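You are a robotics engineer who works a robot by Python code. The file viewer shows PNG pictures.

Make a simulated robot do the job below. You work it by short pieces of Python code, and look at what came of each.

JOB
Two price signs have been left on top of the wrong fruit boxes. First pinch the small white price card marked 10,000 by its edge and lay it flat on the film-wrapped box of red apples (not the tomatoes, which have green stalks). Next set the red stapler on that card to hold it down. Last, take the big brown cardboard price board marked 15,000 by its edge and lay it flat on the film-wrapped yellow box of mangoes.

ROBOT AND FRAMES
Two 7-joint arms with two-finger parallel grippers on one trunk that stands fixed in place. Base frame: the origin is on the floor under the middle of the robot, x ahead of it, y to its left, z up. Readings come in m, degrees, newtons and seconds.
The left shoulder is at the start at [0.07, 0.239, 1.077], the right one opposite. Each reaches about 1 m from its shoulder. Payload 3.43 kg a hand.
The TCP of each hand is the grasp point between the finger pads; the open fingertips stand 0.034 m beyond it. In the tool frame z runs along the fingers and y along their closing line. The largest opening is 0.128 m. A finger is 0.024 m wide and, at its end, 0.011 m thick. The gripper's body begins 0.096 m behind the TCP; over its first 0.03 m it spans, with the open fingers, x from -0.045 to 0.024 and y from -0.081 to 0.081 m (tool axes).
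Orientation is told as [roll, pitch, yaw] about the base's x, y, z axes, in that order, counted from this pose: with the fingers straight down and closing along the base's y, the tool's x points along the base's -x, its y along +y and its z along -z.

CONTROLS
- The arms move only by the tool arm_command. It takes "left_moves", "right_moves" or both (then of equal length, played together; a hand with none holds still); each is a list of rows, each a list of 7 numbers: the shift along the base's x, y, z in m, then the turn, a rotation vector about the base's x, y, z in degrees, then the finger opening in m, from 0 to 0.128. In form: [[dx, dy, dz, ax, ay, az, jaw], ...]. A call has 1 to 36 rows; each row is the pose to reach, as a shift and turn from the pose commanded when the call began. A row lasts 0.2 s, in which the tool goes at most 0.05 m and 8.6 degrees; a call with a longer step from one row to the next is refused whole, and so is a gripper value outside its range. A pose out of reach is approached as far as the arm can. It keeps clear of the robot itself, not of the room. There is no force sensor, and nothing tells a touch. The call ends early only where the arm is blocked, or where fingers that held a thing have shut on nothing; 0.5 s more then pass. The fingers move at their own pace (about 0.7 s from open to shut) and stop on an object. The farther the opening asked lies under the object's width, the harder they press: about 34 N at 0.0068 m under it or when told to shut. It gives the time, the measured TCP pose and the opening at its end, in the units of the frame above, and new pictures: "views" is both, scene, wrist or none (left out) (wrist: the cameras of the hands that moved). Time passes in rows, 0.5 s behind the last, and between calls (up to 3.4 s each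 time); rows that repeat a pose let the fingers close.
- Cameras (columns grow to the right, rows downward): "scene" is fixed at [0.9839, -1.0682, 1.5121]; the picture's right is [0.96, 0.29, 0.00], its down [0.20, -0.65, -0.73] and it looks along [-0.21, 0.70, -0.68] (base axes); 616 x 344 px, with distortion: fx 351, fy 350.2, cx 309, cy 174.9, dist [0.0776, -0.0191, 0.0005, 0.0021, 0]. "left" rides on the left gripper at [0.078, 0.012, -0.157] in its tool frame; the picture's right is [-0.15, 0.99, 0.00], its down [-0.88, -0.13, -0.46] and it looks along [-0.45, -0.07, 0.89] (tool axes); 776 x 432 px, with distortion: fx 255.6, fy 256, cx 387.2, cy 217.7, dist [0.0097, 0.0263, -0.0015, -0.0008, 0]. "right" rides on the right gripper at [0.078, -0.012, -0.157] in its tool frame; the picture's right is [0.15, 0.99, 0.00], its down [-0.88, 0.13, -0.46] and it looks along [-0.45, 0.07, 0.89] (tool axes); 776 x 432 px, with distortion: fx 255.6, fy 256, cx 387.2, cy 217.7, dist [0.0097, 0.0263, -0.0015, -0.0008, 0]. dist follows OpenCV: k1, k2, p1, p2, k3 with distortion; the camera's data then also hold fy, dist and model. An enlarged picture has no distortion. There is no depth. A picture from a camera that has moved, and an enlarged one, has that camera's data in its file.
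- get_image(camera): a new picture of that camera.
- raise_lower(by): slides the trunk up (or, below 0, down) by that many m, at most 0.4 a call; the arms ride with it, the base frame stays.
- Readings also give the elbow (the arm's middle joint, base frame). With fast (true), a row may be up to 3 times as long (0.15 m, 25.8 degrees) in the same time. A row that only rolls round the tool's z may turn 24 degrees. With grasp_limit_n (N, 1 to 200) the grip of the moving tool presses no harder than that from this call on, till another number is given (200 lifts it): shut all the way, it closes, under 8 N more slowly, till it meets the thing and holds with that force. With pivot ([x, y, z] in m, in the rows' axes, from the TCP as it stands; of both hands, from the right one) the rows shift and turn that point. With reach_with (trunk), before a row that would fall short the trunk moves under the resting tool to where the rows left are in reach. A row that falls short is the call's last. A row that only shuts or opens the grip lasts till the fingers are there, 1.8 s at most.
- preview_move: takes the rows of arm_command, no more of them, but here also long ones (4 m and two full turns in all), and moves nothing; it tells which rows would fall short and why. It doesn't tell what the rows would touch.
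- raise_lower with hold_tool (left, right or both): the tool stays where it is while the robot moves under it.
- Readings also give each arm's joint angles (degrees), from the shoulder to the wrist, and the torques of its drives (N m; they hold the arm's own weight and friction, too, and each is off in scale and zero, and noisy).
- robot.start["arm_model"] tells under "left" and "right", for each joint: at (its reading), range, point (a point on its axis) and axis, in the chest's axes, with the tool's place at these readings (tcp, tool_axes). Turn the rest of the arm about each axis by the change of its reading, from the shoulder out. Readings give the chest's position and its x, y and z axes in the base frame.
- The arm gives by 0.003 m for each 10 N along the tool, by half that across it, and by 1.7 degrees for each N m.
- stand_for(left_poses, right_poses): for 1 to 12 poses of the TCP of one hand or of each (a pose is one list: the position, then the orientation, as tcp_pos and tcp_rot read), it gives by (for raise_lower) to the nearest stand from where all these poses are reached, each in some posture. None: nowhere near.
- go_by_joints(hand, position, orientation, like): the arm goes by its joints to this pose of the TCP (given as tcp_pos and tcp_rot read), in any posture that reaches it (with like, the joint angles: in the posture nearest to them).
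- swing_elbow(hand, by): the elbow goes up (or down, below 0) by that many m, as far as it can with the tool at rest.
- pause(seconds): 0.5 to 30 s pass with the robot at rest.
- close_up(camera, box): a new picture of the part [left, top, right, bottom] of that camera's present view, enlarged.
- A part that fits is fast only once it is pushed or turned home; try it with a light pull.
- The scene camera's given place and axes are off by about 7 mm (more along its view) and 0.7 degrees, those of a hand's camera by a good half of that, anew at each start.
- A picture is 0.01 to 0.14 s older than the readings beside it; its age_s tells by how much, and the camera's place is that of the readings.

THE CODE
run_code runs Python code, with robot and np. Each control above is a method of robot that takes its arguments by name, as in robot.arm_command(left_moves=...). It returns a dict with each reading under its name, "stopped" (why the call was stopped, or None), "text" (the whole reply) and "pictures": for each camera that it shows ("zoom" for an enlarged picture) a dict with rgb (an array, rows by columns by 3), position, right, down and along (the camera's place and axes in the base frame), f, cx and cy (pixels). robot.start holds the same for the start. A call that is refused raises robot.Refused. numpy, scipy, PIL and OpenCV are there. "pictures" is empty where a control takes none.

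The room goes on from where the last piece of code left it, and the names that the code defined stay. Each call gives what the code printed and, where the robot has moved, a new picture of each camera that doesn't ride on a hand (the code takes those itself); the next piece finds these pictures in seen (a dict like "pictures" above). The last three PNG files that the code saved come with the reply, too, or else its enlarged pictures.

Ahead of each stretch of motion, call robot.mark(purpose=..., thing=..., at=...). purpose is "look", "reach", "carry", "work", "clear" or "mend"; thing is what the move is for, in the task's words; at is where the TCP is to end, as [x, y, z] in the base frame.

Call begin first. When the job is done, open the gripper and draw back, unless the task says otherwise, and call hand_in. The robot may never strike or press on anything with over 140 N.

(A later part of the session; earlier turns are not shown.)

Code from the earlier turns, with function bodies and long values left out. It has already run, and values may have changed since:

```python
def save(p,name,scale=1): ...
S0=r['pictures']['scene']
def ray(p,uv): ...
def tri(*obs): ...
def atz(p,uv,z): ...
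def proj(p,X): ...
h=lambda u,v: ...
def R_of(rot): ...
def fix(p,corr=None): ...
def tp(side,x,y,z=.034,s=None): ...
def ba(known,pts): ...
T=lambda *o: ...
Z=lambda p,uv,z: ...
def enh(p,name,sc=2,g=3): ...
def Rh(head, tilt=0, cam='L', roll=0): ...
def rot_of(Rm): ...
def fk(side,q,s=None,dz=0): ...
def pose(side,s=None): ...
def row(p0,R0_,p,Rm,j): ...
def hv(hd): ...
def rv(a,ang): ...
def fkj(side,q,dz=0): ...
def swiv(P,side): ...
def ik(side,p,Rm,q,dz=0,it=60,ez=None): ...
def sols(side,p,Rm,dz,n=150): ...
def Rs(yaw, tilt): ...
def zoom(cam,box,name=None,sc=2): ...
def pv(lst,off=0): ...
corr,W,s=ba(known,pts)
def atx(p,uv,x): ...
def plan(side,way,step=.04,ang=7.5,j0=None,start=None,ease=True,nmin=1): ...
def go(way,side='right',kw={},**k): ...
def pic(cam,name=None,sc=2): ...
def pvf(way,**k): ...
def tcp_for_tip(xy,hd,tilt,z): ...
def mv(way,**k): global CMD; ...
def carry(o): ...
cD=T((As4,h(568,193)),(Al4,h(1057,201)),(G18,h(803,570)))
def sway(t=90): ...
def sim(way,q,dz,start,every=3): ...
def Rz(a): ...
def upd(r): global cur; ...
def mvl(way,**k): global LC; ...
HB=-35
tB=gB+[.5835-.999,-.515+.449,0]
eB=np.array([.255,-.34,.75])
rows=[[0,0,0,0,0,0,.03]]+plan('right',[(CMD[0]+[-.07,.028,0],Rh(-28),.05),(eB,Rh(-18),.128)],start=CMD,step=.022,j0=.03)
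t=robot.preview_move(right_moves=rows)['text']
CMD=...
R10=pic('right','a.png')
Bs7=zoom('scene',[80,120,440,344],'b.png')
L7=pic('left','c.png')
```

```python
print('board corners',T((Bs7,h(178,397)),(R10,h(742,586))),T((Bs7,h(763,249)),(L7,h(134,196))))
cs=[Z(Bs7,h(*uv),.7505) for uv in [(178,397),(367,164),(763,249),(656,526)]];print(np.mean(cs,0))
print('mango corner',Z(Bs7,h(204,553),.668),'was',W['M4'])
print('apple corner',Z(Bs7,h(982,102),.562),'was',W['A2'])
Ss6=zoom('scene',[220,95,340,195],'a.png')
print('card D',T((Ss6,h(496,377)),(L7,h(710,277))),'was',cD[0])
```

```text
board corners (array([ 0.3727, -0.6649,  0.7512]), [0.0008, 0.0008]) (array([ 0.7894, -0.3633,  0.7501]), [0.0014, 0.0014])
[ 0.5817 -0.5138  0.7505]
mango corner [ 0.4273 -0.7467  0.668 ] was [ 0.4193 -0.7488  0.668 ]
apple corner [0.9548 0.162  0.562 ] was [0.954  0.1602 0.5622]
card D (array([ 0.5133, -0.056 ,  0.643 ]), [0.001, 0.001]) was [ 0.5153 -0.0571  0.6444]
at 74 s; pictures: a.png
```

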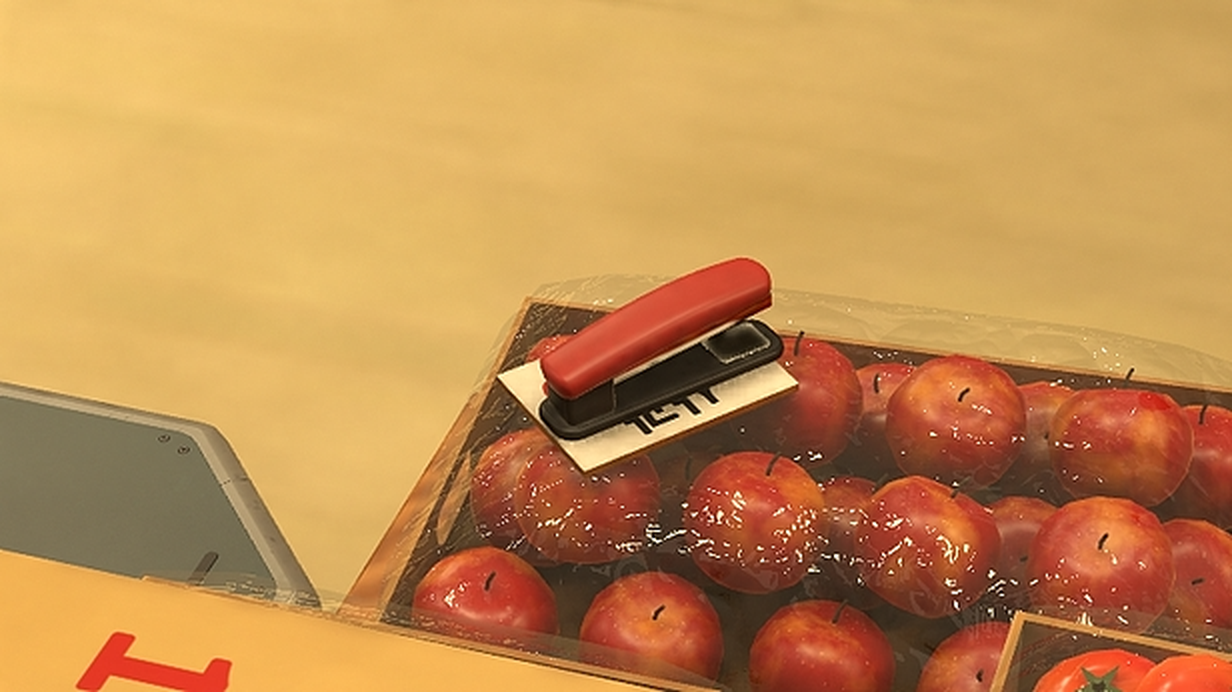

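Request:
hand_in()

```text
Handed in.
```

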